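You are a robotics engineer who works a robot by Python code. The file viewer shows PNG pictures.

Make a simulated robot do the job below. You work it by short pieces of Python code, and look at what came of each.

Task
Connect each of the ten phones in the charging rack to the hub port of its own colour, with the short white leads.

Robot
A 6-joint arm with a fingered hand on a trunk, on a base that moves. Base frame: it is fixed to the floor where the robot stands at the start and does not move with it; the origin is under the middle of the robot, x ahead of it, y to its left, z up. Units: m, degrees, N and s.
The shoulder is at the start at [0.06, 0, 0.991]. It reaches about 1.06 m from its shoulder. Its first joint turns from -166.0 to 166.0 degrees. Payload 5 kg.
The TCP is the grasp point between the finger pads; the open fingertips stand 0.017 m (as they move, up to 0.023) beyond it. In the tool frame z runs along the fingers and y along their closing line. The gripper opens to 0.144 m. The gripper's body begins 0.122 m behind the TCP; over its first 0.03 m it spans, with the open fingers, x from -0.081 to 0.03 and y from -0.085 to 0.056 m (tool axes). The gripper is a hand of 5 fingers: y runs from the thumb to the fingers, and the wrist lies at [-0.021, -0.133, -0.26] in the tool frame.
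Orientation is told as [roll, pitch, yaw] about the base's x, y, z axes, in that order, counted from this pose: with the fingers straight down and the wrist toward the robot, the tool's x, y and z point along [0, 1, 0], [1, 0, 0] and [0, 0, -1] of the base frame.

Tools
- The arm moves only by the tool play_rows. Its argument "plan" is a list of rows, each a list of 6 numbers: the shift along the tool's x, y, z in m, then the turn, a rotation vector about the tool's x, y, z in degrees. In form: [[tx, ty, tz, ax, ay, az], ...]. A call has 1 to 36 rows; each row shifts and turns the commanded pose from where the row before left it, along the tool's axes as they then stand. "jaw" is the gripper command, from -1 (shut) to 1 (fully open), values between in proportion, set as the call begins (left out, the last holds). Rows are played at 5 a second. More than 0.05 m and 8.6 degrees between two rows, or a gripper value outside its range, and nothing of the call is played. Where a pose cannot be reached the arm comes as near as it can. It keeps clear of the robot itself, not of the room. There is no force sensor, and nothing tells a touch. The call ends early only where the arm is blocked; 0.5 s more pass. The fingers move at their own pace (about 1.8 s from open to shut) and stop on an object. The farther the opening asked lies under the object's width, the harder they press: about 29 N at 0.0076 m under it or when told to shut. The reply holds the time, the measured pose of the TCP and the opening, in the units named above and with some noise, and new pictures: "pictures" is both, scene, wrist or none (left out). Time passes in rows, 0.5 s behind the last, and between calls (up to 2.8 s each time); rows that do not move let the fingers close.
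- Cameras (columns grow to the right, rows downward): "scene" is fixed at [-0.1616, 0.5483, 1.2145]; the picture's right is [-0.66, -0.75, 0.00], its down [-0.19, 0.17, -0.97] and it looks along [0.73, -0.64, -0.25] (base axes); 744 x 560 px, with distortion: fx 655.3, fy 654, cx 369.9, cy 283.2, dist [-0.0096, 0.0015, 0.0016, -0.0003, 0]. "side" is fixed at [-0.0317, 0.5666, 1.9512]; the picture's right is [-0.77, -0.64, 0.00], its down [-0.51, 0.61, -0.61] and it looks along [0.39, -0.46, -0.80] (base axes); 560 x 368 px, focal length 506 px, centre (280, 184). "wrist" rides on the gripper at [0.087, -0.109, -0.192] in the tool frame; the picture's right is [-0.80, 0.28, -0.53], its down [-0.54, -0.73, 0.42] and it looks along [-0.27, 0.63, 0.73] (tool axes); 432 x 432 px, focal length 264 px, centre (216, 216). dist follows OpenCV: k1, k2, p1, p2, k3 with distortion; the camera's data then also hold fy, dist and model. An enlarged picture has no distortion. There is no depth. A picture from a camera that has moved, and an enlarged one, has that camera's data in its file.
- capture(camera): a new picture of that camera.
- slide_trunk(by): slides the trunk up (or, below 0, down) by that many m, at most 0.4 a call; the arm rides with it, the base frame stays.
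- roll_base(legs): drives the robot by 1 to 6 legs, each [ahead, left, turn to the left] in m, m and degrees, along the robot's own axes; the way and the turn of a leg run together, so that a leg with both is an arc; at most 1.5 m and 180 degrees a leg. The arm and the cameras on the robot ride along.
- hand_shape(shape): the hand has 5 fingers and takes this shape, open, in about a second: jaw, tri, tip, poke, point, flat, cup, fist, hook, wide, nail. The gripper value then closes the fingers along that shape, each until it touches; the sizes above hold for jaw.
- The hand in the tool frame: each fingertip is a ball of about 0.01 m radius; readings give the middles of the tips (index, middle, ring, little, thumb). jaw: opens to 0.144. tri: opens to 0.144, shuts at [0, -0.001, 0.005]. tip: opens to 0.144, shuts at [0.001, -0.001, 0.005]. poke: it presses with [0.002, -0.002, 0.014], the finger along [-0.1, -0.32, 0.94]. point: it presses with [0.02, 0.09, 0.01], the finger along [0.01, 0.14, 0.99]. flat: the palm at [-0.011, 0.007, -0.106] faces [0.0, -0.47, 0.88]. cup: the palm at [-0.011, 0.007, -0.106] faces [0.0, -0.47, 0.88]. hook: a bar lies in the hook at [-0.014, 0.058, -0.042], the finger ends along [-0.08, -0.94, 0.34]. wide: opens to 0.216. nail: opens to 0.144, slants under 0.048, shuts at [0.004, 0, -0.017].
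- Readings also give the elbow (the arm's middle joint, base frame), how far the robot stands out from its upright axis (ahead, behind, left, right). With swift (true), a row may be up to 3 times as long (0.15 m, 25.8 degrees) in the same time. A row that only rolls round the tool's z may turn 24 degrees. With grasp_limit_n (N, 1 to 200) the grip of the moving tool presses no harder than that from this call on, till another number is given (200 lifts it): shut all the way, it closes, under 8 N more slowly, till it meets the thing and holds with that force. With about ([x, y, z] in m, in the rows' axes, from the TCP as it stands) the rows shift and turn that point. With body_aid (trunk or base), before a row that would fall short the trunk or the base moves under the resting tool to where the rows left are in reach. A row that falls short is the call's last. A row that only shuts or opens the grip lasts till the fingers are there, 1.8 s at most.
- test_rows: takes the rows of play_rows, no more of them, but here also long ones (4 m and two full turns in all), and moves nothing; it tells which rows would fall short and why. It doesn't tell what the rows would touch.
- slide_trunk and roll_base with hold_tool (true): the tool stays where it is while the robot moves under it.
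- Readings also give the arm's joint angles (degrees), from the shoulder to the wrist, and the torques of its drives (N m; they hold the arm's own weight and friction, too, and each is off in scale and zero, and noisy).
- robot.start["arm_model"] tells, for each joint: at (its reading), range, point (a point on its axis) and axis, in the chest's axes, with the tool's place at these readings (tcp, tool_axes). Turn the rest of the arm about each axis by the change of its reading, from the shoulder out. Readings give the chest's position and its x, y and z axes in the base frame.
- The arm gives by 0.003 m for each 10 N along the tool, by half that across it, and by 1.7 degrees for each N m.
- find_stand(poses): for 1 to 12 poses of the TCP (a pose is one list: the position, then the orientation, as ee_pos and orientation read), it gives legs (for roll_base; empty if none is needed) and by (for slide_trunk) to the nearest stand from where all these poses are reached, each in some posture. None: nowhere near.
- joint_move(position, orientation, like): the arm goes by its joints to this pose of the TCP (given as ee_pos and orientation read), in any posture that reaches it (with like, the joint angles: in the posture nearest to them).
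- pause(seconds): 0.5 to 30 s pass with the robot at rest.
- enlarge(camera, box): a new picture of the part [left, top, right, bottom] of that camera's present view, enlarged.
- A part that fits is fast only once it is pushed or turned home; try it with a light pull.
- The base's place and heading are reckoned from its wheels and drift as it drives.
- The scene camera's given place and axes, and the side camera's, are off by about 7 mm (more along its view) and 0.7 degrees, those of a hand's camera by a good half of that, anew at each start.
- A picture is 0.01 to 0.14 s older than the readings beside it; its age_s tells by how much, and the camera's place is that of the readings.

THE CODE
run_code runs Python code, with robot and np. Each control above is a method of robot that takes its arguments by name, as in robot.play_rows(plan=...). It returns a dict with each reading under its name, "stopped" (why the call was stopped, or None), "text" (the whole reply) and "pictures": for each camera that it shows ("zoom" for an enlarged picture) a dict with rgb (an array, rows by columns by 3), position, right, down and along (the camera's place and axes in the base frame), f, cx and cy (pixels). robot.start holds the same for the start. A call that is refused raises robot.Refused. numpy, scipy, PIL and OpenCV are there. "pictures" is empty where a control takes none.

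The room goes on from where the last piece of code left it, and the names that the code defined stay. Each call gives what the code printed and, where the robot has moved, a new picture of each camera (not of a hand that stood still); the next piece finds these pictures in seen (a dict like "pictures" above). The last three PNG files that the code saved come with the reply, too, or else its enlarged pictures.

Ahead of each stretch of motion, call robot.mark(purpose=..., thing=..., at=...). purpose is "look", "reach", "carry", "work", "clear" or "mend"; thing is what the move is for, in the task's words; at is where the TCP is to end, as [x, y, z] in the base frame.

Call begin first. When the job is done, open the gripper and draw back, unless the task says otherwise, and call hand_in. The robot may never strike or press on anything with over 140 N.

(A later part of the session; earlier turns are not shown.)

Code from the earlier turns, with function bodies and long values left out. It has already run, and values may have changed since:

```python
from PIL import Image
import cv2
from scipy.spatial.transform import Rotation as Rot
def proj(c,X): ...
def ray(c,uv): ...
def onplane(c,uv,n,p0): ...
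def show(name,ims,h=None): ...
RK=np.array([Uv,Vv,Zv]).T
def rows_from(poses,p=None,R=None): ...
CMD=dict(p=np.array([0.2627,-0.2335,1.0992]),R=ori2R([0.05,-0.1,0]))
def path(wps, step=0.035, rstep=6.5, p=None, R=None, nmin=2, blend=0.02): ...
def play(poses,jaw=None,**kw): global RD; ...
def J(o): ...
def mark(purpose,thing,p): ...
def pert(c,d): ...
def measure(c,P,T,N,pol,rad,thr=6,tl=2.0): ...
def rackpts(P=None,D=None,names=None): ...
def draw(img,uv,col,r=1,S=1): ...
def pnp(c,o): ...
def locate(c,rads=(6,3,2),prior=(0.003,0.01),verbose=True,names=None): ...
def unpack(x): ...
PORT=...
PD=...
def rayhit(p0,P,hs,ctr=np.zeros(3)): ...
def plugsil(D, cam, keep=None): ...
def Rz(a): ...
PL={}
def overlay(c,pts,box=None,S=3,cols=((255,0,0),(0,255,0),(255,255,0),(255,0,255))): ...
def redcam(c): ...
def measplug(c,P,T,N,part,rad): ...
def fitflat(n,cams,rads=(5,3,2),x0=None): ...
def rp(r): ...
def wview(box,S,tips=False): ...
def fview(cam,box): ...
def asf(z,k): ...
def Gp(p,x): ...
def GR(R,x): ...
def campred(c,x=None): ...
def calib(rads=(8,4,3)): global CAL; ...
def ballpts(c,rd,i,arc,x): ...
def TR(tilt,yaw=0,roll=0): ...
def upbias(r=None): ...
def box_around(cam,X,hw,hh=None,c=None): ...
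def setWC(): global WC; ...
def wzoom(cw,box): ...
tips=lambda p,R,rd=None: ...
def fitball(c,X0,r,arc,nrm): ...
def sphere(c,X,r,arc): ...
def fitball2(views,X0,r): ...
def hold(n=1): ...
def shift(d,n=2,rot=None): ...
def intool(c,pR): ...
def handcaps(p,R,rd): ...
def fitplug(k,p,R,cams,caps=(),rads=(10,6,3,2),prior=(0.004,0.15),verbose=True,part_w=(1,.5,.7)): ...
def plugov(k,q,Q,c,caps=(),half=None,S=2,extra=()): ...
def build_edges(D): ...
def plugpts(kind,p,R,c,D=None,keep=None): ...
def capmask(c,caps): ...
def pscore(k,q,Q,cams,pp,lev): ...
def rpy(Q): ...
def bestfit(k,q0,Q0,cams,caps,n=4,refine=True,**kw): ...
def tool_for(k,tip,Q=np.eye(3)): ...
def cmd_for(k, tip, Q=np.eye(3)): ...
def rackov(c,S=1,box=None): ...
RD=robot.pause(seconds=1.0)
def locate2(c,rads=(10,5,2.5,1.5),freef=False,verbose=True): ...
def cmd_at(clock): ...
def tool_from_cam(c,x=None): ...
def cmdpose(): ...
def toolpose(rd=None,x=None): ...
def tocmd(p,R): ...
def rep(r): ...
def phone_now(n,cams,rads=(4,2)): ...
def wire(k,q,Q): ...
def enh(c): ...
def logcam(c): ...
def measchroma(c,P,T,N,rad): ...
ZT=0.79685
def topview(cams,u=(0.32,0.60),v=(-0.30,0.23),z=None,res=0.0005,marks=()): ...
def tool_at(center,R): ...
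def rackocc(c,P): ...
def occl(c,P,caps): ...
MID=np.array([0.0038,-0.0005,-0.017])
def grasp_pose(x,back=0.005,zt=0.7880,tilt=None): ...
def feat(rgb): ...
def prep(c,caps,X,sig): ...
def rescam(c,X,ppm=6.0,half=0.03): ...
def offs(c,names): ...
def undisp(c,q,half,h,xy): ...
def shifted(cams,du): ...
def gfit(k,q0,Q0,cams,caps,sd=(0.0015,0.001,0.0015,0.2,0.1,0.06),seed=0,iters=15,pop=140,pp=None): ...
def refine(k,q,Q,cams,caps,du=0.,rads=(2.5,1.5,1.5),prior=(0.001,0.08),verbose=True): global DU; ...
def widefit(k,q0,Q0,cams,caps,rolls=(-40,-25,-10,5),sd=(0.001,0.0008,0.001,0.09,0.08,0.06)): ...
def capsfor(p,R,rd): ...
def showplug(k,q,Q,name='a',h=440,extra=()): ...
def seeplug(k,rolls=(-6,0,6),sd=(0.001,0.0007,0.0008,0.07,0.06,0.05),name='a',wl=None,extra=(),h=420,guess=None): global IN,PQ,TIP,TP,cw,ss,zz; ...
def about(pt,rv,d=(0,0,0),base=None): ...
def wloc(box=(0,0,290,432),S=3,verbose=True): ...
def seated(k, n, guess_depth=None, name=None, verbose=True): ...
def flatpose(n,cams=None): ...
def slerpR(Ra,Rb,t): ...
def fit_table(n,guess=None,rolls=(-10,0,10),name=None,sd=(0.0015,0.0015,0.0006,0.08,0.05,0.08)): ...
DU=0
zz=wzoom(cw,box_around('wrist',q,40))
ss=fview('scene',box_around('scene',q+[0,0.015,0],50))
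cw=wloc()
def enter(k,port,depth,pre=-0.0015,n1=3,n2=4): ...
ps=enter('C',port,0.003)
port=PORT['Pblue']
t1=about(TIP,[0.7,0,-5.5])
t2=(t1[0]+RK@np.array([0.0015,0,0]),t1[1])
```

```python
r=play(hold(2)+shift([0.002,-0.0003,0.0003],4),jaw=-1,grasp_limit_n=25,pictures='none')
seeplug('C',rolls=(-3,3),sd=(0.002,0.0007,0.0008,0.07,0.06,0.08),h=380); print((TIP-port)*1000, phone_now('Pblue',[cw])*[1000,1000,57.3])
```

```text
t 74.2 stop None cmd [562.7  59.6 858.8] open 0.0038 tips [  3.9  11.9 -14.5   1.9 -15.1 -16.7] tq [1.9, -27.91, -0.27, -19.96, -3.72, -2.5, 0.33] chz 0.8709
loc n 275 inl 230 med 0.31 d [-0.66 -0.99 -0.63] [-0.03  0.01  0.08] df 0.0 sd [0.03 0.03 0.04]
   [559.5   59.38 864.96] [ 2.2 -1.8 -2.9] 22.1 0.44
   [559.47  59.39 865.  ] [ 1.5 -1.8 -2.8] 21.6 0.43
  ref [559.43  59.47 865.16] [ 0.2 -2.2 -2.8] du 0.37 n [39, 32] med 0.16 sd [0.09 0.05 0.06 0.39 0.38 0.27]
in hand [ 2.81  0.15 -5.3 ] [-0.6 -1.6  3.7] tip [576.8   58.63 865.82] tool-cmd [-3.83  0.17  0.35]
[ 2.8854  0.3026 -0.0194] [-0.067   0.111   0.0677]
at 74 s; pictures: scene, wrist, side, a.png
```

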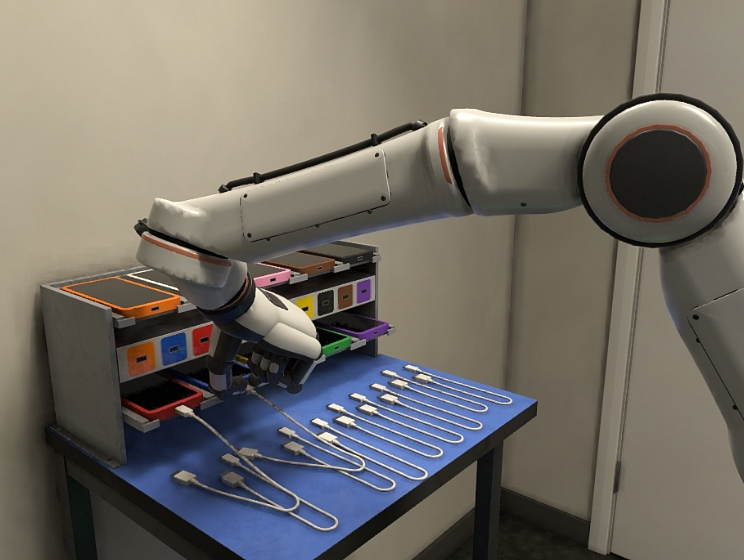

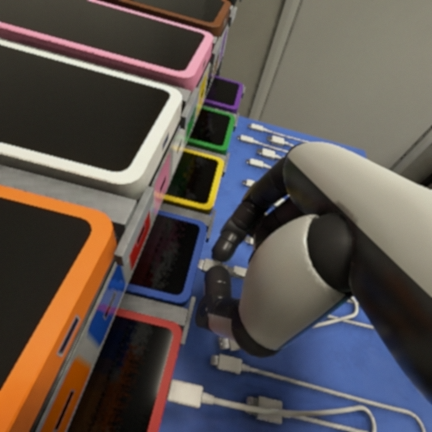

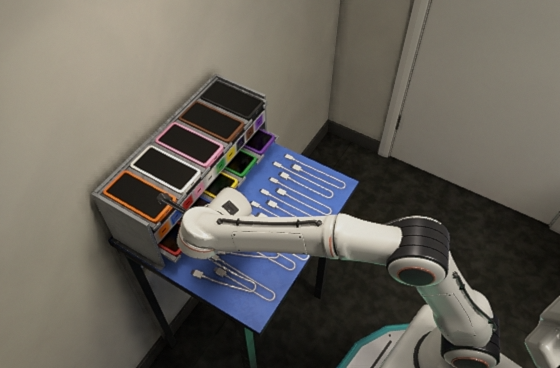

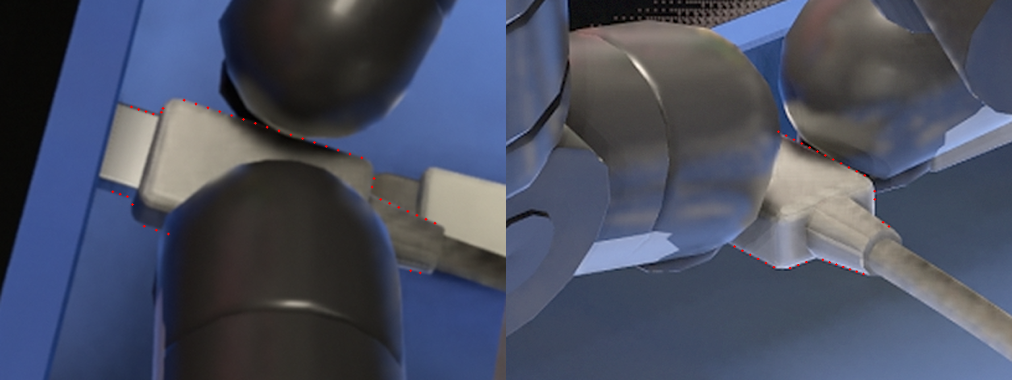

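```python
r=play(shift([0.0005,-0.0006,0.0006],2)+[],pictures='none') if False else None
a=CMD['p']+RK@np.array([0.0005,-0.0006,0.0006]); b=a+RK@np.array([0.0025,0,0])
r=play(path([(a,CMD['R']),(b,CMD['R'])],nmin=5,blend=0),pictures='none')
seeplug('C',rolls=(-3,3),sd=(0.002,0.0007,0.0008,0.07,0.06,0.08),h=380); print((TIP-port)*1000, phone_now('Pblue',[cw])*[1000,1000,57.3])
```

```text
t 75.3 stop None cmd [565.7  59.  859.4] open 0.0033 tips [  5.4  12.  -15.    2.5 -13.9 -17. ] tq [1.87, -27.67, -0.12, -21.02, -3.56, -2.25, 0.2] chz 0.8709
loc n 251 inl 201 med 0.28 d [-0.77  0.7   1.44] [-0.08 -0.01  0.07] df 0.0 sd [0.03 0.02 0.04]
   [562.6   58.84 865.65] [ 0.5  2.  -2.8] 23.7 -0.08
   [562.63  58.91 865.77] [ 0.9  1.6 -2.9] 23.6 0.05
  ref [562.48  59.06 865.95] [-0.3  1.  -2.5] du 0.13 n [29, 31] med 0.14 sd [0.09 0.05 0.06 0.36 0.37 0.28]
in hand [ 2.63  0.12 -5.08] [-1.2  1.6  4. ] tip [579.86  58.3  865.65] tool-cmd [-3.71  0.3   0.81]
[ 5.9515 -0.0266 -0.1895] [-0.0242  0.0882  0.0521]
at 75 s; pictures: scene, wrist, side, a.png
```

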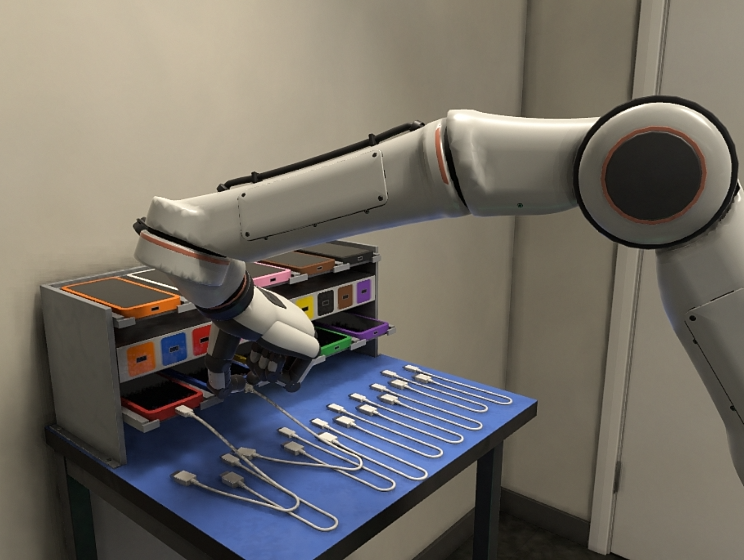

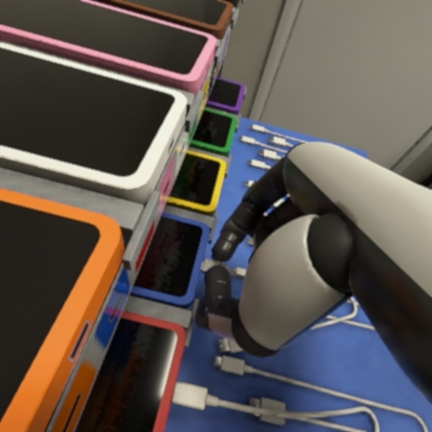

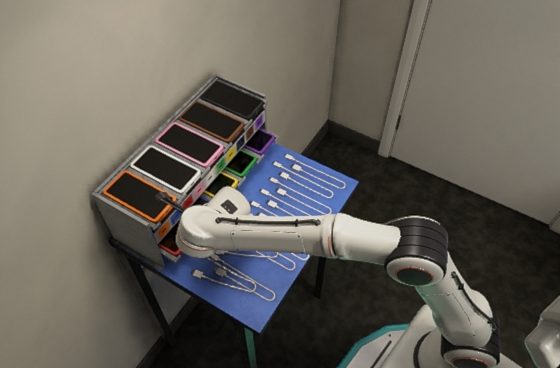

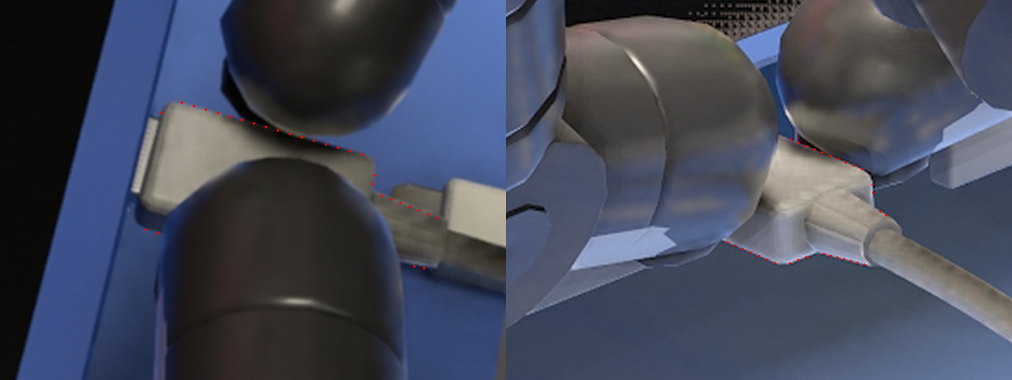

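```python
r=play(shift([0.0018,0,0],3),pictures='none')
cw=wloc(); za=wzoom(cw,box_around('wrist',port+[-0.008,0,0],20)); print(phone_now('Pblue',[cw])*1000,(tool_from_cam(cw)[0]-cmdpose()[0])*1000)
r=play(shift([-0.0062,0,0],4),pictures='none')
cw=wloc(); zb=wzoom(cw,box_around('wrist',port+[-0.008,0,0],20)); print(phone_now('Pblue',[cw])*1000,(tool_from_cam(cw)[0]-cmdpose()[0])*1000)
show('a',[za,zb],400)
```

```text
t 76.0 stop None cmd [567.5  59.  859.4] open 0.0033 tips [  5.4  12.  -15.    1.5 -13.5 -17.2] tq [1.27, -28.23, -0.1, -20.86, -3.81, -2.9, 0.38] chz 0.8709
loc n 242 inl 198 med 0.27 d [-0.27 -0.2   0.56] [ 0.1  -0.    0.06] df 0.0 sd [0.03 0.03 0.04]
[-0.0278  0.1934  0.6076] [-4.4363  0.1798  0.6073]
t 77.3 stop None cmd [561.3  59.  859.4] open 0.0032 tips [  5.4  12.  -15.    3.7 -15.1 -17. ] tq [0.9, -27.64, 0.04, -16.87, -2.61, -0.48, -0.01] chz 0.8709
loc n 252 inl 170 med 0.36 d [-0.7  -0.56 -1.11] [ 0.08 -0.09 -0.04] df 0.0 sd [0.02 0.02 0.04]
[-0.1573  0.2526 -3.6746] [0.6127 0.6728 0.1092]
at 77 s; pictures: scene, wrist, side, a.png
```

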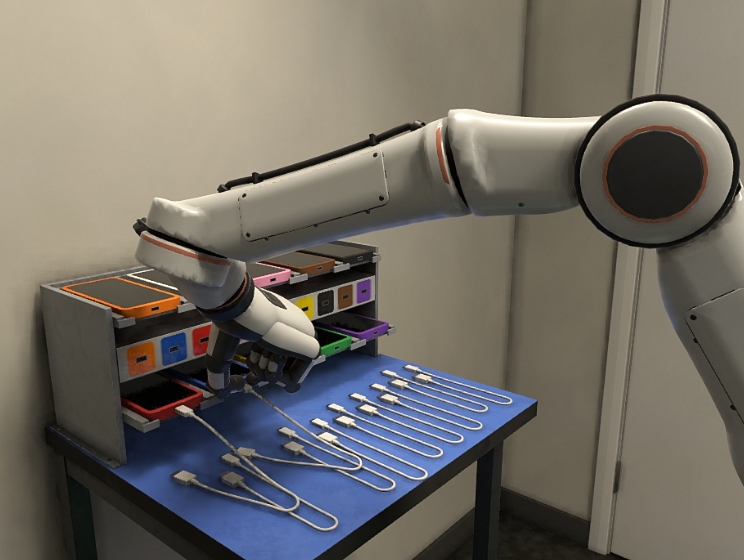

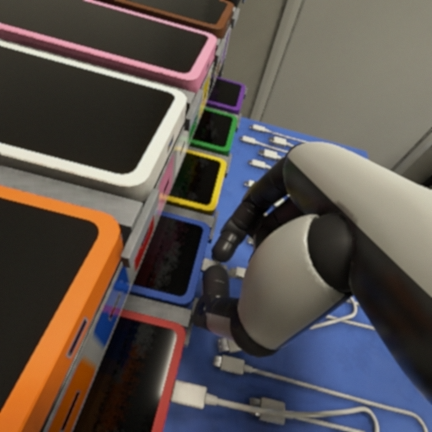

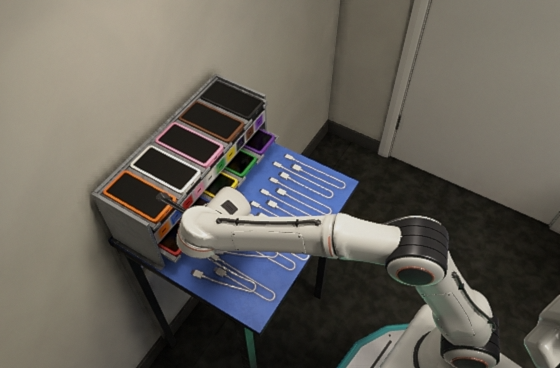

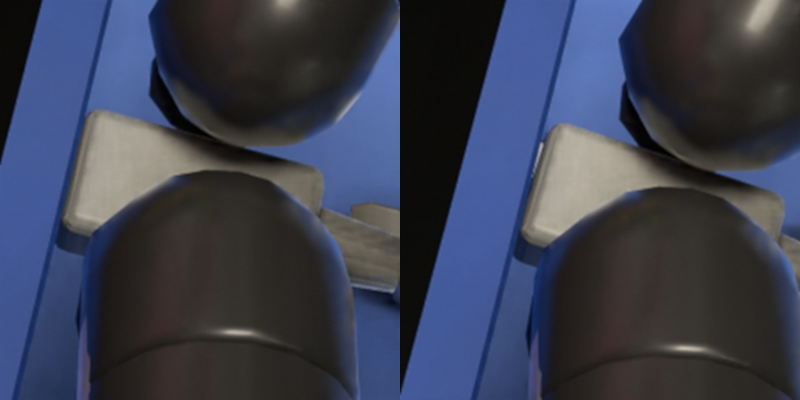

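```python
p,R=cmdpose()
mark('clear','narrow plug in the blue phone',tocmd(p+[-0.03,0,0.035],R)[0])
r=play(shift([0.001,0,0],2),jaw=J(0.024),pictures='none')
r=play(path([tocmd(p+[-0.012,0.0,0.012],R),tocmd(p+[-0.035,0.01,0.04],R)],step=0.015,blend=0.008),pictures='none')
def gap(k,n,name=None):
    # gap between plug body and port face, measured in one scene picture
    P0=PORT[n].copy()
    if n[0]=='P':
        c=fview('scene',box_around('scene',P0+[0.012,0,0],52)); x=phone_now(n,[c]); P0=P0+[x[0],x[1],0]
    q=P0-[PD[k]['l'],0,0]; c=fview('scene',box_around('scene',q,30))
    pp=[prep(c,[],q,(0.25,))]; us=np.arange(-0.009,0.0016,0.00025)
    sc=[max(pscore(k,q+[du,0,dz],Rot.from_euler('y',a,degrees=True).as_matrix(),[c],pp,0) for dz,a in ((0,0),(-.0003,-1.5),(-.0006,-3),(.0003,1.5))) for du in us]
    i=int(np.argmax(sc)); print(n,'gap',round(-us[i]*1000,2),'score',round(sc[i],1),'port',np.round((P0-PORT[n])*1000,2))
    return plugov(k,q+[us[i],0,0],np.eye(3),enh(c),S=2,half=200)
g1=gap('C','Pblue'); g2=gap('C','Pred')
st=fview('scene',[120,370,372,560])
show('a',[g1,g2],320); show('b',[st]+topview([st],v=(0.0,0.23)),560)
```

```text
t 79.2 stop None cmd [562.3  59.  859.4] open 0.0256 tips [  3.5  22.3 -16.5   3.  -24.5 -18.2] tq [1.4, -27.66, 0.09, -18.17, -2.8, -0.54, -0.1] chz 0.8709
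t 80.4 stop None cmd [526.3  69.  899.4] open 0.0255 tips [  3.5  22.3 -16.5   3.  -24.5 -18.2] tq [1.4, -24.84, 0.54, -18.09, -2.74, -0.56, -0.13] chz 0.8709
Pblue gap -1.0 score 31.9 port [-0.24  0.36  0.  ]
Pred gap -0.25 score 35.8 port [-0.18 -0.22  0.  ]
at 80 s; pictures: scene, wrist, side, a.png, b.png
```

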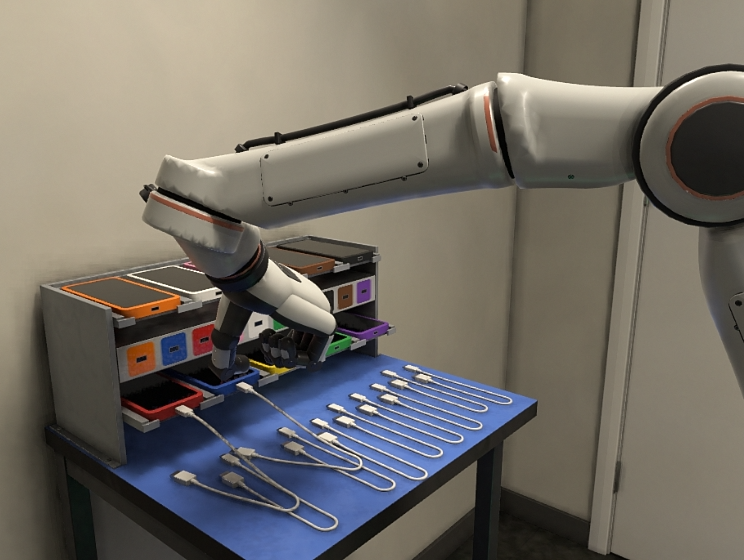

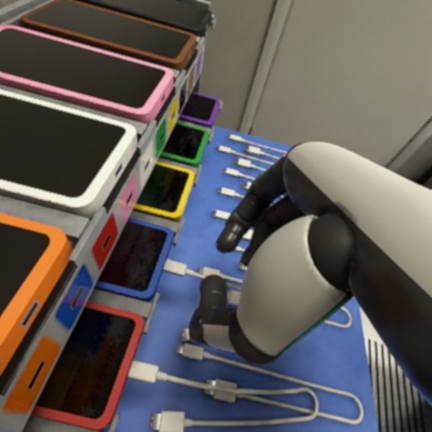

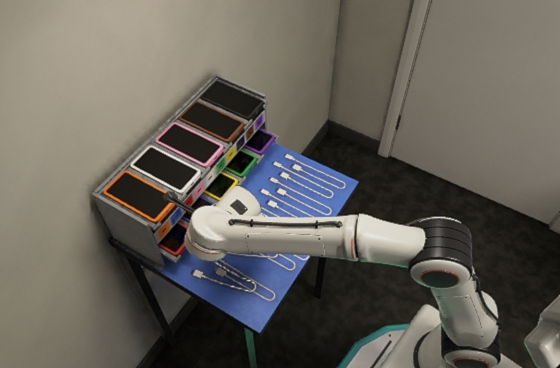

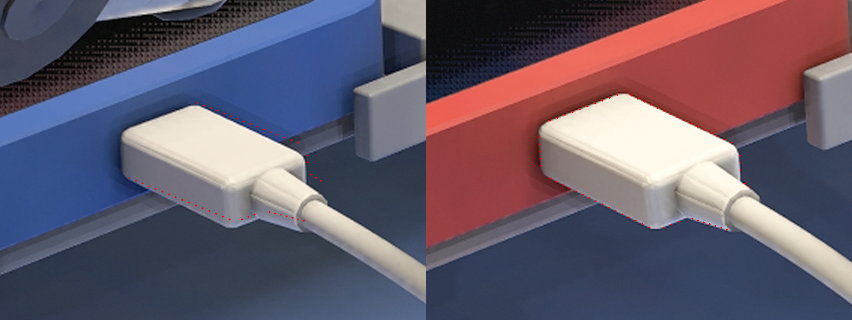

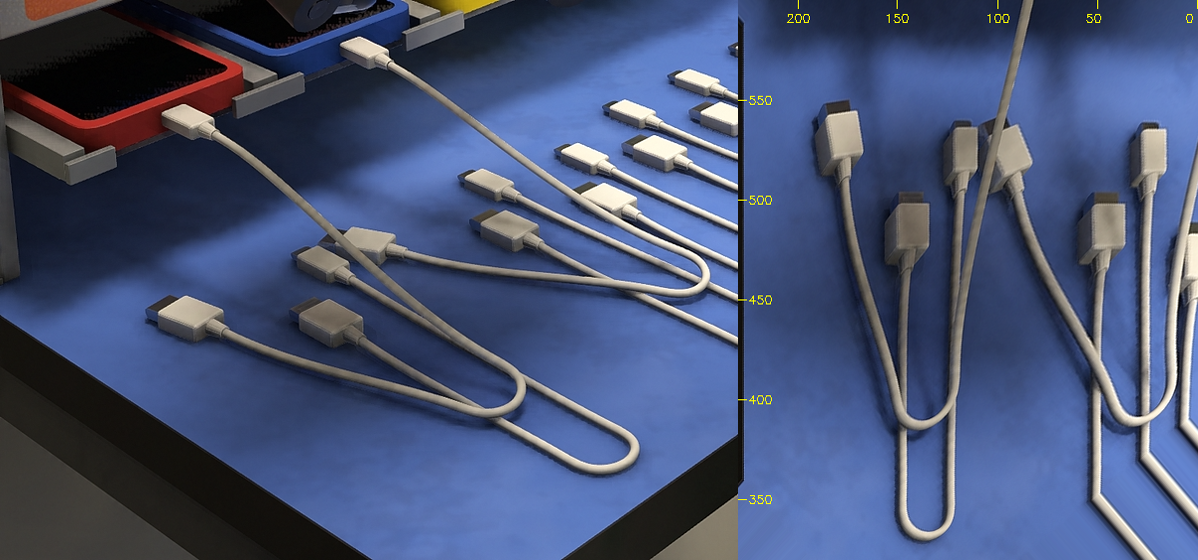

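```python
cw=wloc(); TP=tool_from_cam(cw)
def fitfree(k,q,Q,cw,rolls=(0,),sd=(0.0008,0.0006,0.0006,0.04,0.07,0.06),hw=32):
    global zz,ss
    zz=wzoom(cw,box_around('wrist',q,hw)); ss=fview('scene',box_around('scene',q,34))
    return widefit(k,q,Q,[zz,ss],capsfor(*tool_from_cam(cw),RD),rolls=rolls,sd=sd)
ims=[]
for n in ('Pblue','Pred'):
    x=phone_now(n,[cw]); P0=PORT[n]+[x[0],x[1],0]
    q,Q=fitfree('C',P0-[0.011,0,0.0004],Rot.from_euler('y',-2,degrees=True).as_matrix(),cw,rolls=(0,0))
    print(n,x*1000,'front centre rel. port',(q+Q[:,0]*0.011-P0-[DU,0,0])*1000)
    ims.append(wzoom(cw,box_around('wrist',P0-[0.008,0,0],20)))
show('a',ims,400)
for n,gq,yaw in (('A0',(0.528,0.180),7),('A2',(0.524,0.095),18),('C1',(0.523,0.119),-2),('A1',(0.483,0.146),0)):
    q,Q=fitfree(n[0],np.r_[gq,ZT+PD[n[0]]['h']+.0003],Rz(np.radians(yaw)),cw,rolls=(-8,0,8),sd=(0.0015,0.0015,0.0006,0.07,0.05,0.07),hw=40)
    PL[n]=np.r_[q[:2],np.radians(rpy(Q)[2])]
```

```text
loc n 402 inl 333 med 0.28 d [-0.24 -1.32 -0.06] [ 0.05 -0.05 -0.02] df -0.0 sd [0.04 0.04 0.05]
   [563.07  59.23 865.45] [ 0.5 -1.  -2.6] 50.8 0.25
   [563.07  59.22 865.43] [ 0.5 -1.3 -2.3] 50.8 0.36
  ref [563.06  59.23 865.48] [-0.3 -1.3 -2.3] du 0.31 n [52, 56] med 0.18 sd [0.06 0.03 0.03 0.24 0.13 0.13]
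Pblue [-0.2909  0.3705 -3.7171] front centre rel. port [ 0.1155  0.086  -0.103 ]
   [562.28 152.43 865.82] [-2.6 -0.1 -0.4] 62.8 0.3
   [562.23 152.37 865.79] [ 0.6 -0.  -0.6] 60.8 0.19
  ref [562.26 152.46 865.82] [-0.6 -0.1 -0.2] du 0.14 n [66, 62] med 0.16 sd [0.04 0.01 0.02 0.23 0.11 0.09]
Pred [-0.3082 -0.1658 -0.5506] front centre rel. port [ 0.4051 -0.0289  0.0106]
   [527.68 180.03 801.2 ] [-0.4  0.3  8.9] 60.0 -0.0
   [527.74 180.   801.14] [-0.4  0.3  8.9] 59.4 0.08
   [527.7  180.04 801.19] [-0.5  0.4  8.8] 59.2 0.01
  ref [527.73 180.   801.09] [0.  0.1 8.8] du -0.0 n [64, 78] med 0.14 sd [0.04 0.01 0.02 0.16 0.1  0.07]
   [520.06  97.68 801.03] [ 0.7  0.3 22.3] 18.4 -0.02
   [520.06  97.65 801.03] [ 0.6  0.4 22. ] 18.2 -0.04
   [520.08  97.73 801.02] [-0.4  0.6 22. ] 17.9 0.02
  ref [519.81  97.88 801.16] [ 0.   0.  21.8] du -0.23 n [31, 63] med 0.19 sd [0.07 0.05 0.05 0.32 0.15 0.22]
   [522.67 118.2  800.16] [ 2.1  0.3 -0.6] 66.2 0.45
   [522.52 118.25 800.24] [ 1.9  0.3 -0.7] 66.2 0.27
   [522.61 118.24 800.21] [ 1.2  0.2 -0.6] 65.4 0.38
  ref [522.59 118.27 800.22] [ 1.8  0.1 -0.6] du 0.44 n [71, 78] med 0.25 sd [0.05 0.02 0.02 0.29 0.13 0.09]
   [482.53 146.01 801.08] [ 0.   0.5 -0.3] 67.9 0.35
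   [482.55 146.   801.09] [ 0.1  0.3 -0.2] 67.3 0.33
   [482.6  146.02 801.13] [-0.2  0.6 -0.3] 67.2 0.41
  ref [482.61 145.97 800.99] [ 0.7 -0.1 -0.2] du 0.51 n [64, 71] med 0.2 sd [0.04 0.02 0.02 0.21 0.11 0.07]
at 80 s; pictures: a.png
```

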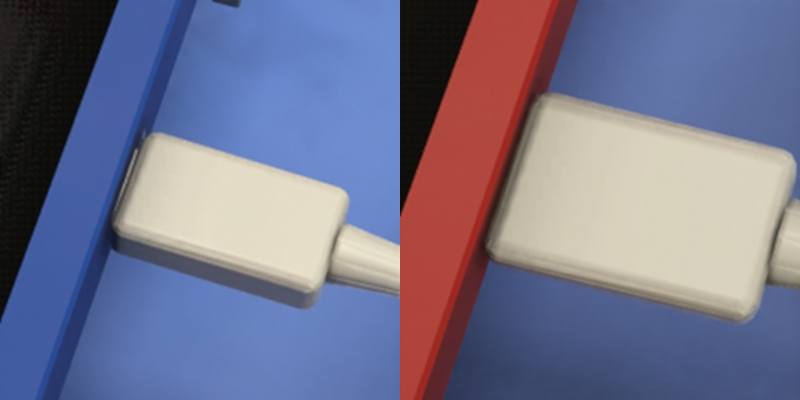

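```python
zi=wzoom(cw,[200,140,320,260]); Image.fromarray(cv2.resize(zi['rgb'],None,fx=2,fy=2,interpolation=cv2.INTER_CUBIC)).save('a.png')
si=fview('scene',[195,300,345,400]); Image.fromarray(enh(si)['rgb']).save('b.png')
print(RD['fingertips'])
```

```text
[[0.0035, 0.0223, -0.0165], [-0.0124, -0.0048, -0.0672], [-0.0349, -0.0099, -0.0789], [-0.0522, -0.0107, -0.088], [0.003, -0.0245, -0.0182]]
at 80 s; pictures: a.png, b.png
```

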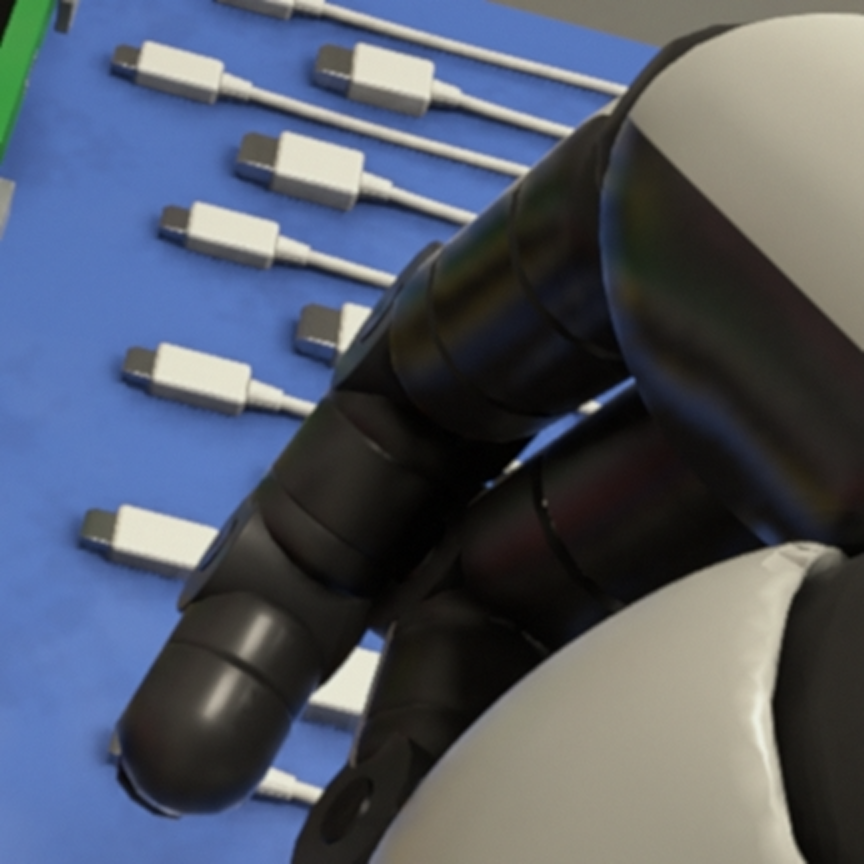

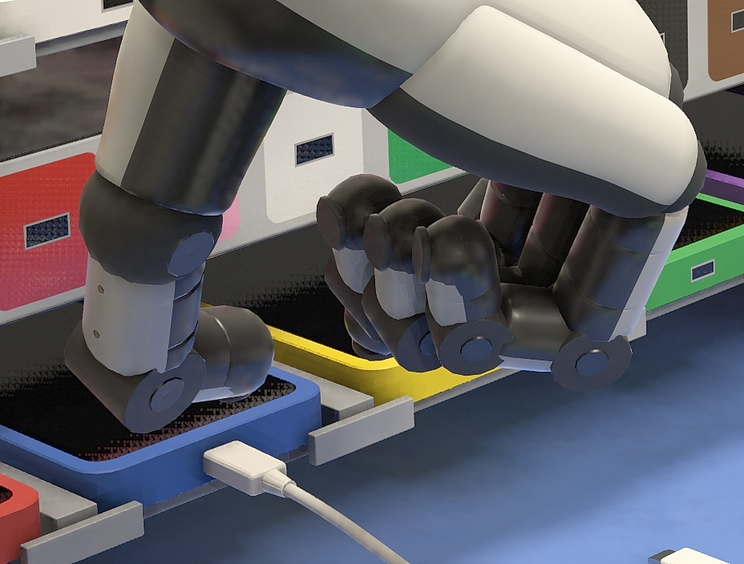

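```python
k_=intool(zi,tool_from_cam(cw)); tipc=np.array([0.004,0.0223,-0.0163])
def along(c,uv,X0,dist):
    d=ray(c,np.array(uv)/2.); ts=np.linspace(0.12,0.3,1800); P=c['p']+ts[:,None]*d; e=np.abs(np.linalg.norm(P-X0,axis=1)-dist); 
    i=np.argsort(e)[:6]; return [P[j] for j in sorted(i)][::5]
for X in along(k_,(220,545),tipc+[0.0125,0,0],0.0235): print('DIP cap',X*1000)
for zd in (-0.024,-0.028,-0.032):
    Dc=onplane(k_,(110,272),[0,0,1],[0,0,zd]); print('DIP cap',Dc*1000,np.linalg.norm(Dc-tipc-[0.0125,0,0])*1000,[X*1000 for X in along(k_,(380,315),Dc,0.034)])
for nm,uv in (('prox',(520,185)),('mcp',(640,70)),('mcp2',(600,160))):
    print(nm,[onplane(k_,np.array(uv)/2,[0,0,1],[0,0,z])*1000 for z in (-0.07,-0.09,-0.11)])
```

```text
DIP cap [ 18.6554  33.6447 -36.7876]
DIP cap [ 13.7666  43.685  -25.7397]
DIP cap [ 13.0421  45.4077 -24.    ] 24.601064886255323 [array([ 14.6144,  67.6852, -51.0558]), array([ 14.4603,  68.0551, -50.7563])]
DIP cap [ 14.8111  41.7692 -28.    ] 22.776983418667584 [array([ 16.3707,  63.468 , -54.4699]), array([ 16.2167,  63.8379, -54.1704])]
DIP cap [ 16.5801  38.1307 -32.    ] 22.29587235977973 [array([ 19.9449,  54.8855, -61.4181]), array([ 16.0934,  64.1338, -53.9309])]
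prox [array([ 11.2962,  80.0115, -70.    ]), array([ 23.6735,  49.5942, -90.    ]), array([  36.0508,   19.177 , -110.    ])]
mcp [array([ -2.7118, 119.3616, -70.    ]), array([ 11.9055,  82.6519, -90.    ]), array([  26.5229,   45.9421, -110.    ])]
mcp2 [array([  0.6601,  95.6115, -70.    ]), array([ 14.7382,  62.6996, -90.    ]), array([  28.8163,   29.7877, -110.    ])]
at 80 s; pictures: none, as the robot has not moved
```

```python
g,Rg=grasp_pose(PL['A0'],back=0.007,tilt=24); p,R=cmdpose(); print(g)
w=[tocmd(np.array([0.512,0.15,0.897]),slerpR(R,Rg,0.6)),tocmd(np.array([0.512,0.205,0.875]),Rg),tocmd(np.array([0.515,0.207,0.812]),Rg),tocmd(g+[-0.002,0.001,0.016],Rg),tocmd(g+[0,0,0.008],Rg)]; wg=tocmd(g,Rg)
ps=path(w,step=0.018,rstep=5,blend=0.012)+path([wg],p=w[-1][0],R=w[-1][1],nmin=3)
print(robot.test_rows(plan=rows_from(ps))['text'][:40],len(ps))
mark('reach','wide plug of the red phone\'s lead',wg[0])
r=play(ps,pictures='none')
def look_grasp(n,name='a'):
    global cw,TP,zz,ss
    cw=wloc(); TP=tool_from_cam(cw); print('tool-cmd',(TP[0]-cmdpose()[0])*1000)
    k=n[0]; q=np.r_[PL[n][:2],ZT+PD[k]['h']]; Q=Rz(PL[n][2])
    zz=wzoom(cw,box_around('wrist',q+[0,-0.005,0.005],54)); ss=fview('scene',box_around('scene',q+[-0.01,0.005,0.015],62))
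    show(name,[overlay(zz,[plugpts(k,q,Q,zz)[0][::2]],[0,0,432,432],1),overlay(enh(ss),[plugpts(k,q,Q,ss)[0][::2]],[0,0,744,564],1)],480)
look_grasp('A0')
```

```text
[0.5243 0.179  0.7881]
every row is in reach
fingertips at the  18
t 84.2 stop None cmd [524.3 179.  788.1] open 0.025 tips [  3.2  21.7 -15.6   3.  -24.5 -18.2] tq [0.95, -23.52, 0.16, -14.81, -1.92, -0.18, -0.07] chz 0.871
loc n 125 inl 92 med 0.24 d [-7.45  1.81  8.79] [ 1.   -0.78  0.92] df 0.0 sd [0.16 0.08 0.18]
tool-cmd [-2.7678  5.9835 10.007 ]
at 84 s; pictures: scene, wrist, side, a.png
```

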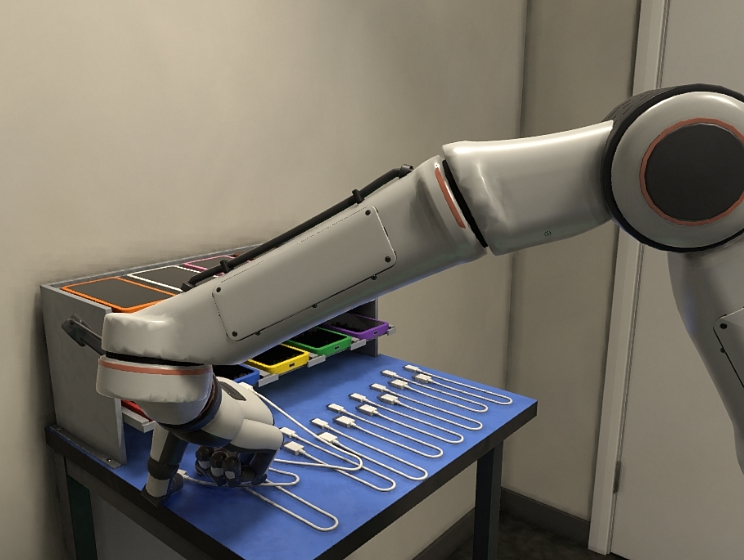

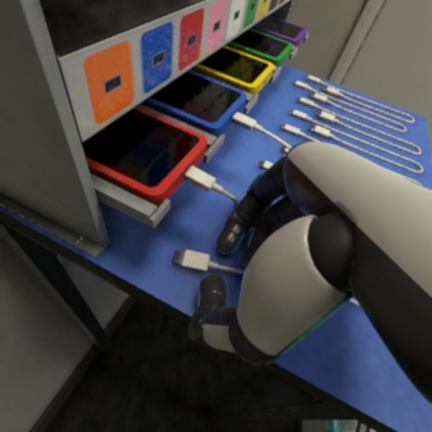

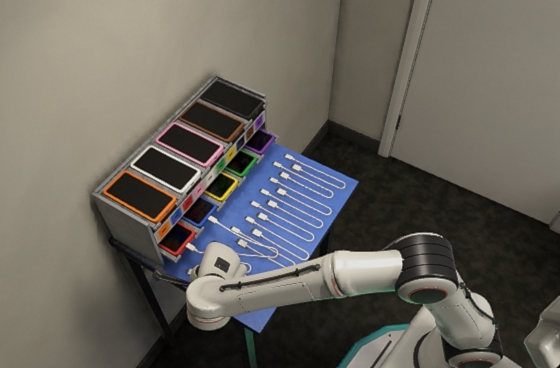

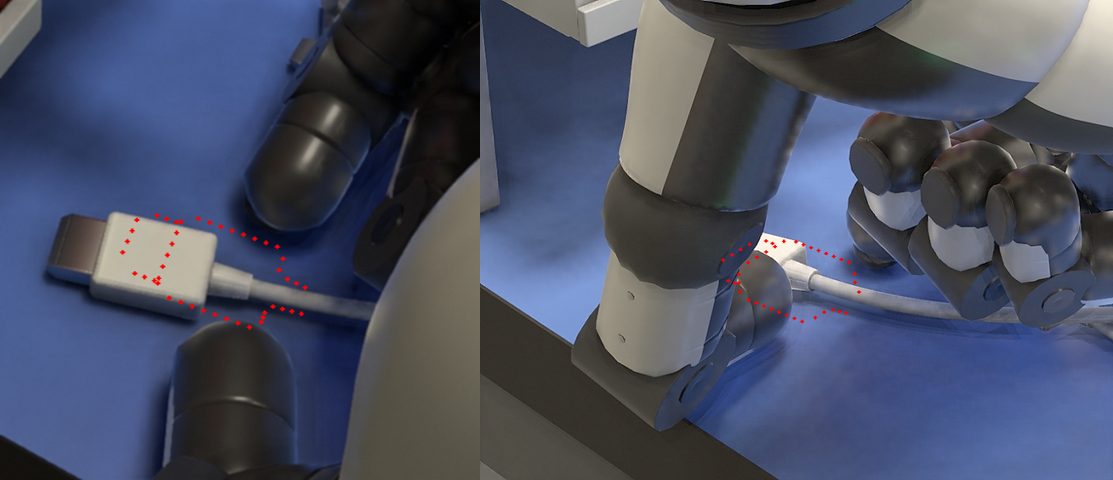

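```python
def locbest(c0,verbose=True):
    P,T,N,pol,ids=rackpts(); best=None
    for rads in ((5,2.5,1.5),(10,5,2.5,1.5),(22,12,6,2.5,1.5)):
        l=locate2(c0,rads=rads,verbose=False); m,n,ok=measure(l,P,T,N,pol,1.5); e=np.abs(np.sum((proj(l,P)-m)*n,1)); s=int((ok&(e<.5)).sum())
        if best is None or s>best[0]+3: best=(s,l)
    if verbose: print('loc inliers',best[0],'d',np.round((best[1]['p']-c0['p'])*1000,1))
    return best[1]
def wloc(box=(0,0,290,432),S=3,verbose=True):
    c=wview(box,S); l=locbest(campred(c),verbose); c.update(p=l['p'],R=l['R']); return c
l=locbest(campred(cw)); cw.update(p=l['p'],R=l['R']); TP=tool_from_cam(cw); print('tool-cmd',(TP[0]-cmdpose()[0])*1000, phone_now('Pred',[cw])*[1000,1000,57.3])
def flatfit(k,guess,cams,caps=(),span=0.02):
    # plug lying flat: coarse grid, then a free fit
    z=ZT+PD[k]['h']; q0=np.r_[guess[:2],z]; pp=[prep(c,caps,q0,(0.7,)) for c in cams]; rs=np.random.RandomState(0)
    mu=np.array(guess,float); C=np.diag([span/2,span/2,0.2])**2
    for it in range(7):
        X=rs.multivariate_normal(mu,C,1500 if it==0 else 200); sc=np.array([pscore(k,np.r_[x[:2],z],Rz(x[2]),cams,pp,0) for x in X])
        o=np.argsort(-sc)
        if it==0: best=X[o[0]]; mu=best; C=np.diag([.0012,.0012,.06])**2
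        else: o=o[:25]; C=.4*C+.6*np.cov((X[o]).T); mu=X[o].mean(0)
    print('flat',np.round(mu[:2]*1000,1),round(np.degrees(mu[2]),1),round(sc.max(),1)); return mu
zz=wzoom(cw,box_around('wrist',np.r_[0.540,0.182,0.801],54))
PL['A0']=flatfit('A',[0.541,0.182,0.25],[zz],capsfor(*TP,RD),span=0.012)
show('a',[overlay(zz,[plugpts('A',np.r_[PL['A0'][:2],ZT+.004],Rz(PL['A0'][2]),zz)[0][::2]],[0,0,432,432],1),wzoom(cw,[160,130,300,270]),fview('side',[160,220,300,312])],480)
```

```text
loc inliers 212 d [-0.2 -0.1  0.8]
tool-cmd [0.6186 0.4467 3.4955] [-0.0242 -0.1724 -0.1154]
flat [542.3 182.9] 15.9 35.6
at 84 s; pictures: a.png
```

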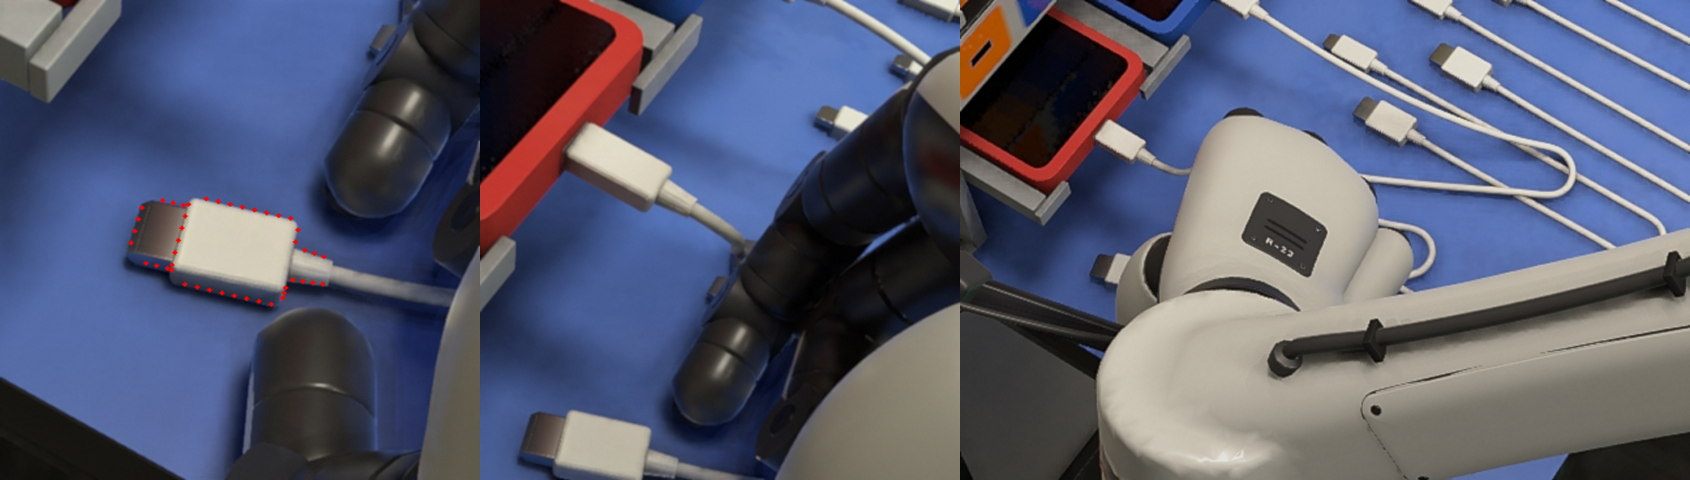

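```python
p,R=cmdpose()
t1=tocmd(p+[-0.017,0.021,0.004],TR(24,4))
mark('mend','wide plug of the red phone\'s lead',t1[0])
r=play(hold(2),jaw=-1,grasp_limit_n=6,pictures='none')
r=play(path([tocmd(p+[-0.003,0.003,0.004],R),t1],step=0.006,blend=0.003),pictures='none')
r=play(hold(1),jaw=J(0.024),pictures='none')
cw=wloc(); TP=tool_from_cam(cw); print('tool-cmd',(TP[0]-cmdpose()[0])*1000)
zz=wzoom(cw,box_around('wrist',np.r_[0.525,0.2,0.801],54))
PL['A0']=flatfit('A',[0.525,0.2,0.15],[zz],capsfor(*TP,RD),span=0.016)
show('a',[overlay(zz,[plugpts('A',np.r_[PL['A0'][:2],ZT+.004],Rz(PL['A0'][2]),zz)[0][::2]],[0,0,432,432],1),wzoom(cw,[160,130,300,270])],480)
```

```text
t 85.1 stop None cmd [524.3 179.  788.1] open 0.0096 tips [  5.7  12.6 -15.1   3.2 -17.9 -17.8] tq [1.69, -23.39, 0.18, -14.87, -1.97, 0.04, -0.1] chz 0.871
t 86.7 stop None cmd [507.3 200.  792.1] open 0.0002 tips [  4.8   5.9 -16.3   3.8 -11.7 -17.8] tq [1.05, -26.97, -0.13, -16.96, -2.35, -0.15, -0.05] chz 0.8709
t 88.0 stop None cmd [507.3 200.  792.1] open 0.0241 tips [  3.4  24.  -15.3   3.2 -24.6 -18.2] tq [1.63, -26.23, 0.74, -16.91, -2.54, -0.06, 0.01] chz 0.8709
loc inliers 191 d [-1.7  0.5  0.3]
tool-cmd [1.0484 0.8084 0.558 ]
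flat [531.8 203.2] 22.5 33.7
at 88 s; pictures: scene, wrist, side, a.png
```

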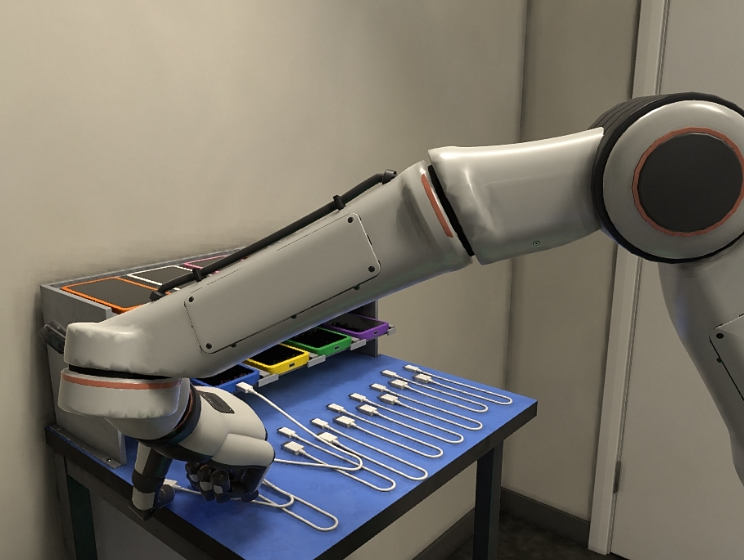

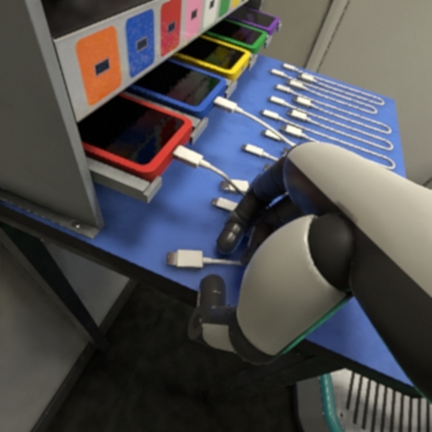

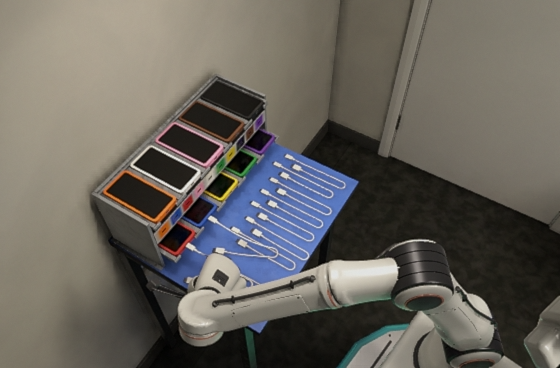

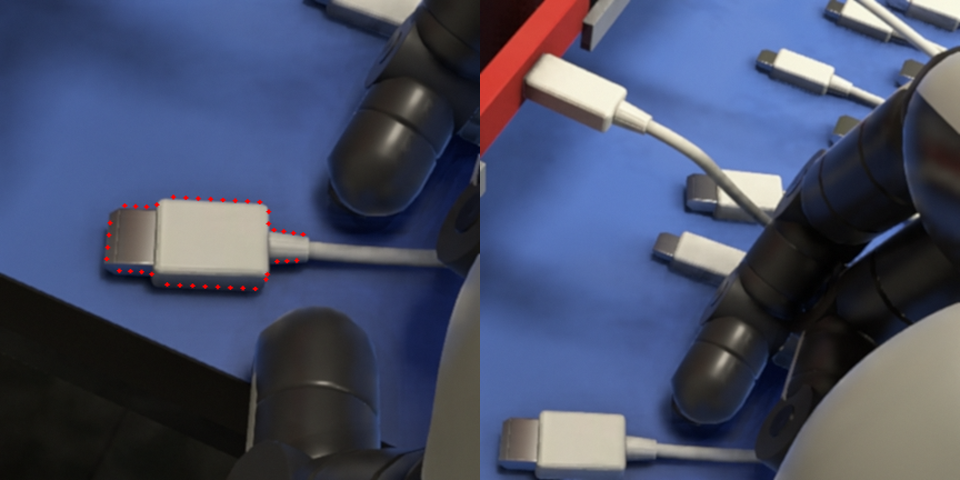

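```python
p,R=cmdpose(); R2=TR(24,5)
w=[tocmd(p+[0,0.002,0.007],R),tocmd(np.array([0.505,0.232,0.7995]),R2),tocmd(np.array([0.524,0.236,0.7995]),R2)]
r=play(path(w,step=0.01,blend=0.005),pictures='none')
cw=wloc(); TP=tool_from_cam(cw); print('tool-cmd',(TP[0]-cmdpose()[0])*1000)
zz=wzoom(cw,[150,150,290,290]); ss=fview('scene',[100,400,312,560]); 
show('a',[zz,ss,fview('side',[150,220,290,312])],480)
```

```text
t 89.6 stop None cmd [524.  236.  799.5] open 0.0241 tips [  3.4  24.  -15.3   3.2 -24.6 -18.2] tq [1.23, -29.15, 0.41, -16.66, -2.54, -0.29, -0.01] chz 0.8709
loc inliers 209 d [ 0.2 -1.6  0.3]
tool-cmd [0.2306 0.3902 0.288 ]
at 90 s; pictures: scene, wrist, side, a.png
```

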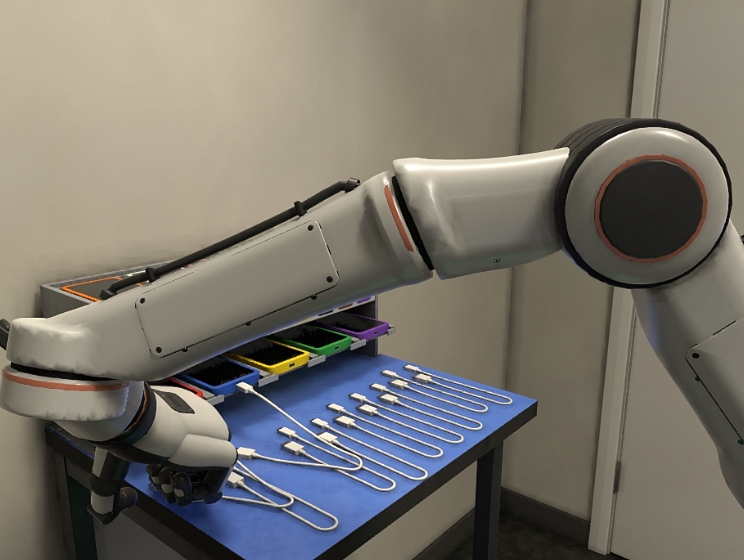

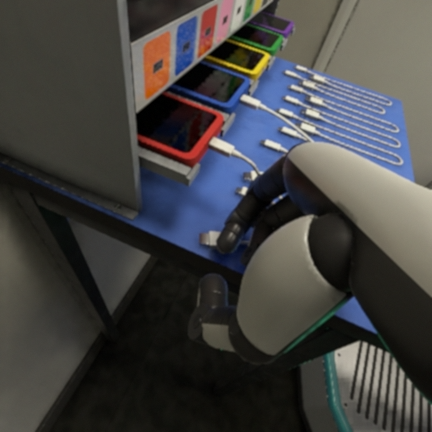

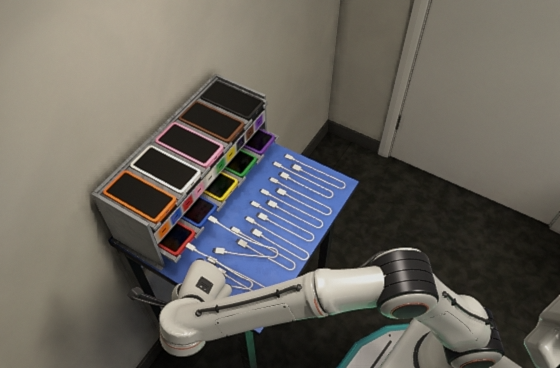

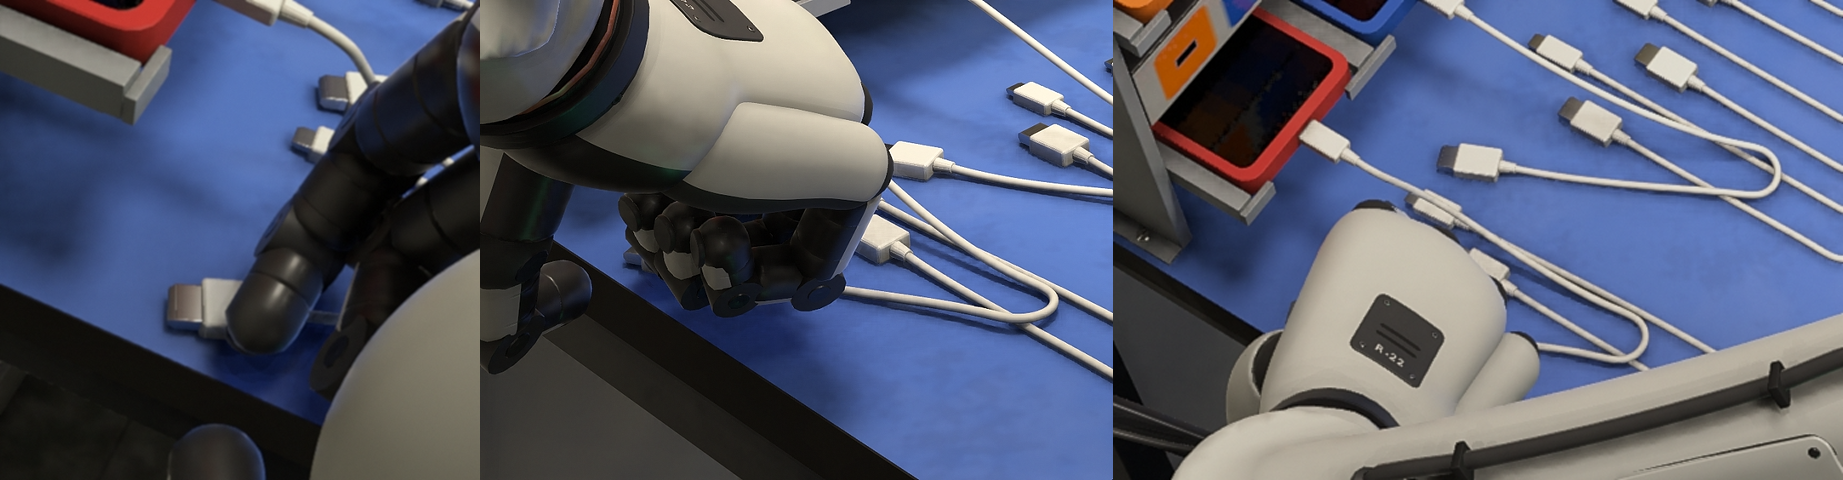

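```python
import inspect
print(cmdpose()[0], PL['A0'], MID)
cw=wloc(); TP=tool_from_cam(cw)
s1=fview('scene',box_around('scene',np.array([0.50,0.15,0.84]),130))
d1=fview('side',box_around('side',np.array([0.48,0.10,0.82]),80))
show('a',[cw['rgb']],900); show('b',[enh(s1)],800); show('c',[enh(d1)],700)
print(RD.keys())
```

```text
[0.524  0.236  0.7995] [0.5318 0.2032 0.3931] [ 0.0038 -0.0005 -0.017 ]
loc inliers 207 d [ 0.2 -1.6  0.3]
dict_keys(['stopped', 'text', 'clock', 'ee_pos', 'orientation', 'opening', 'shape', 'fingertips', 'joint angles', 'joint torques', 'elbow', "joints allow a turn about the tool's z of", 'trunk travel left (down, up)', 'robot x, y, heading', 'stands out', 'chest position', 'chest axes', 'pictures'])
at 90 s; pictures: a.png, b.png, c.png
```

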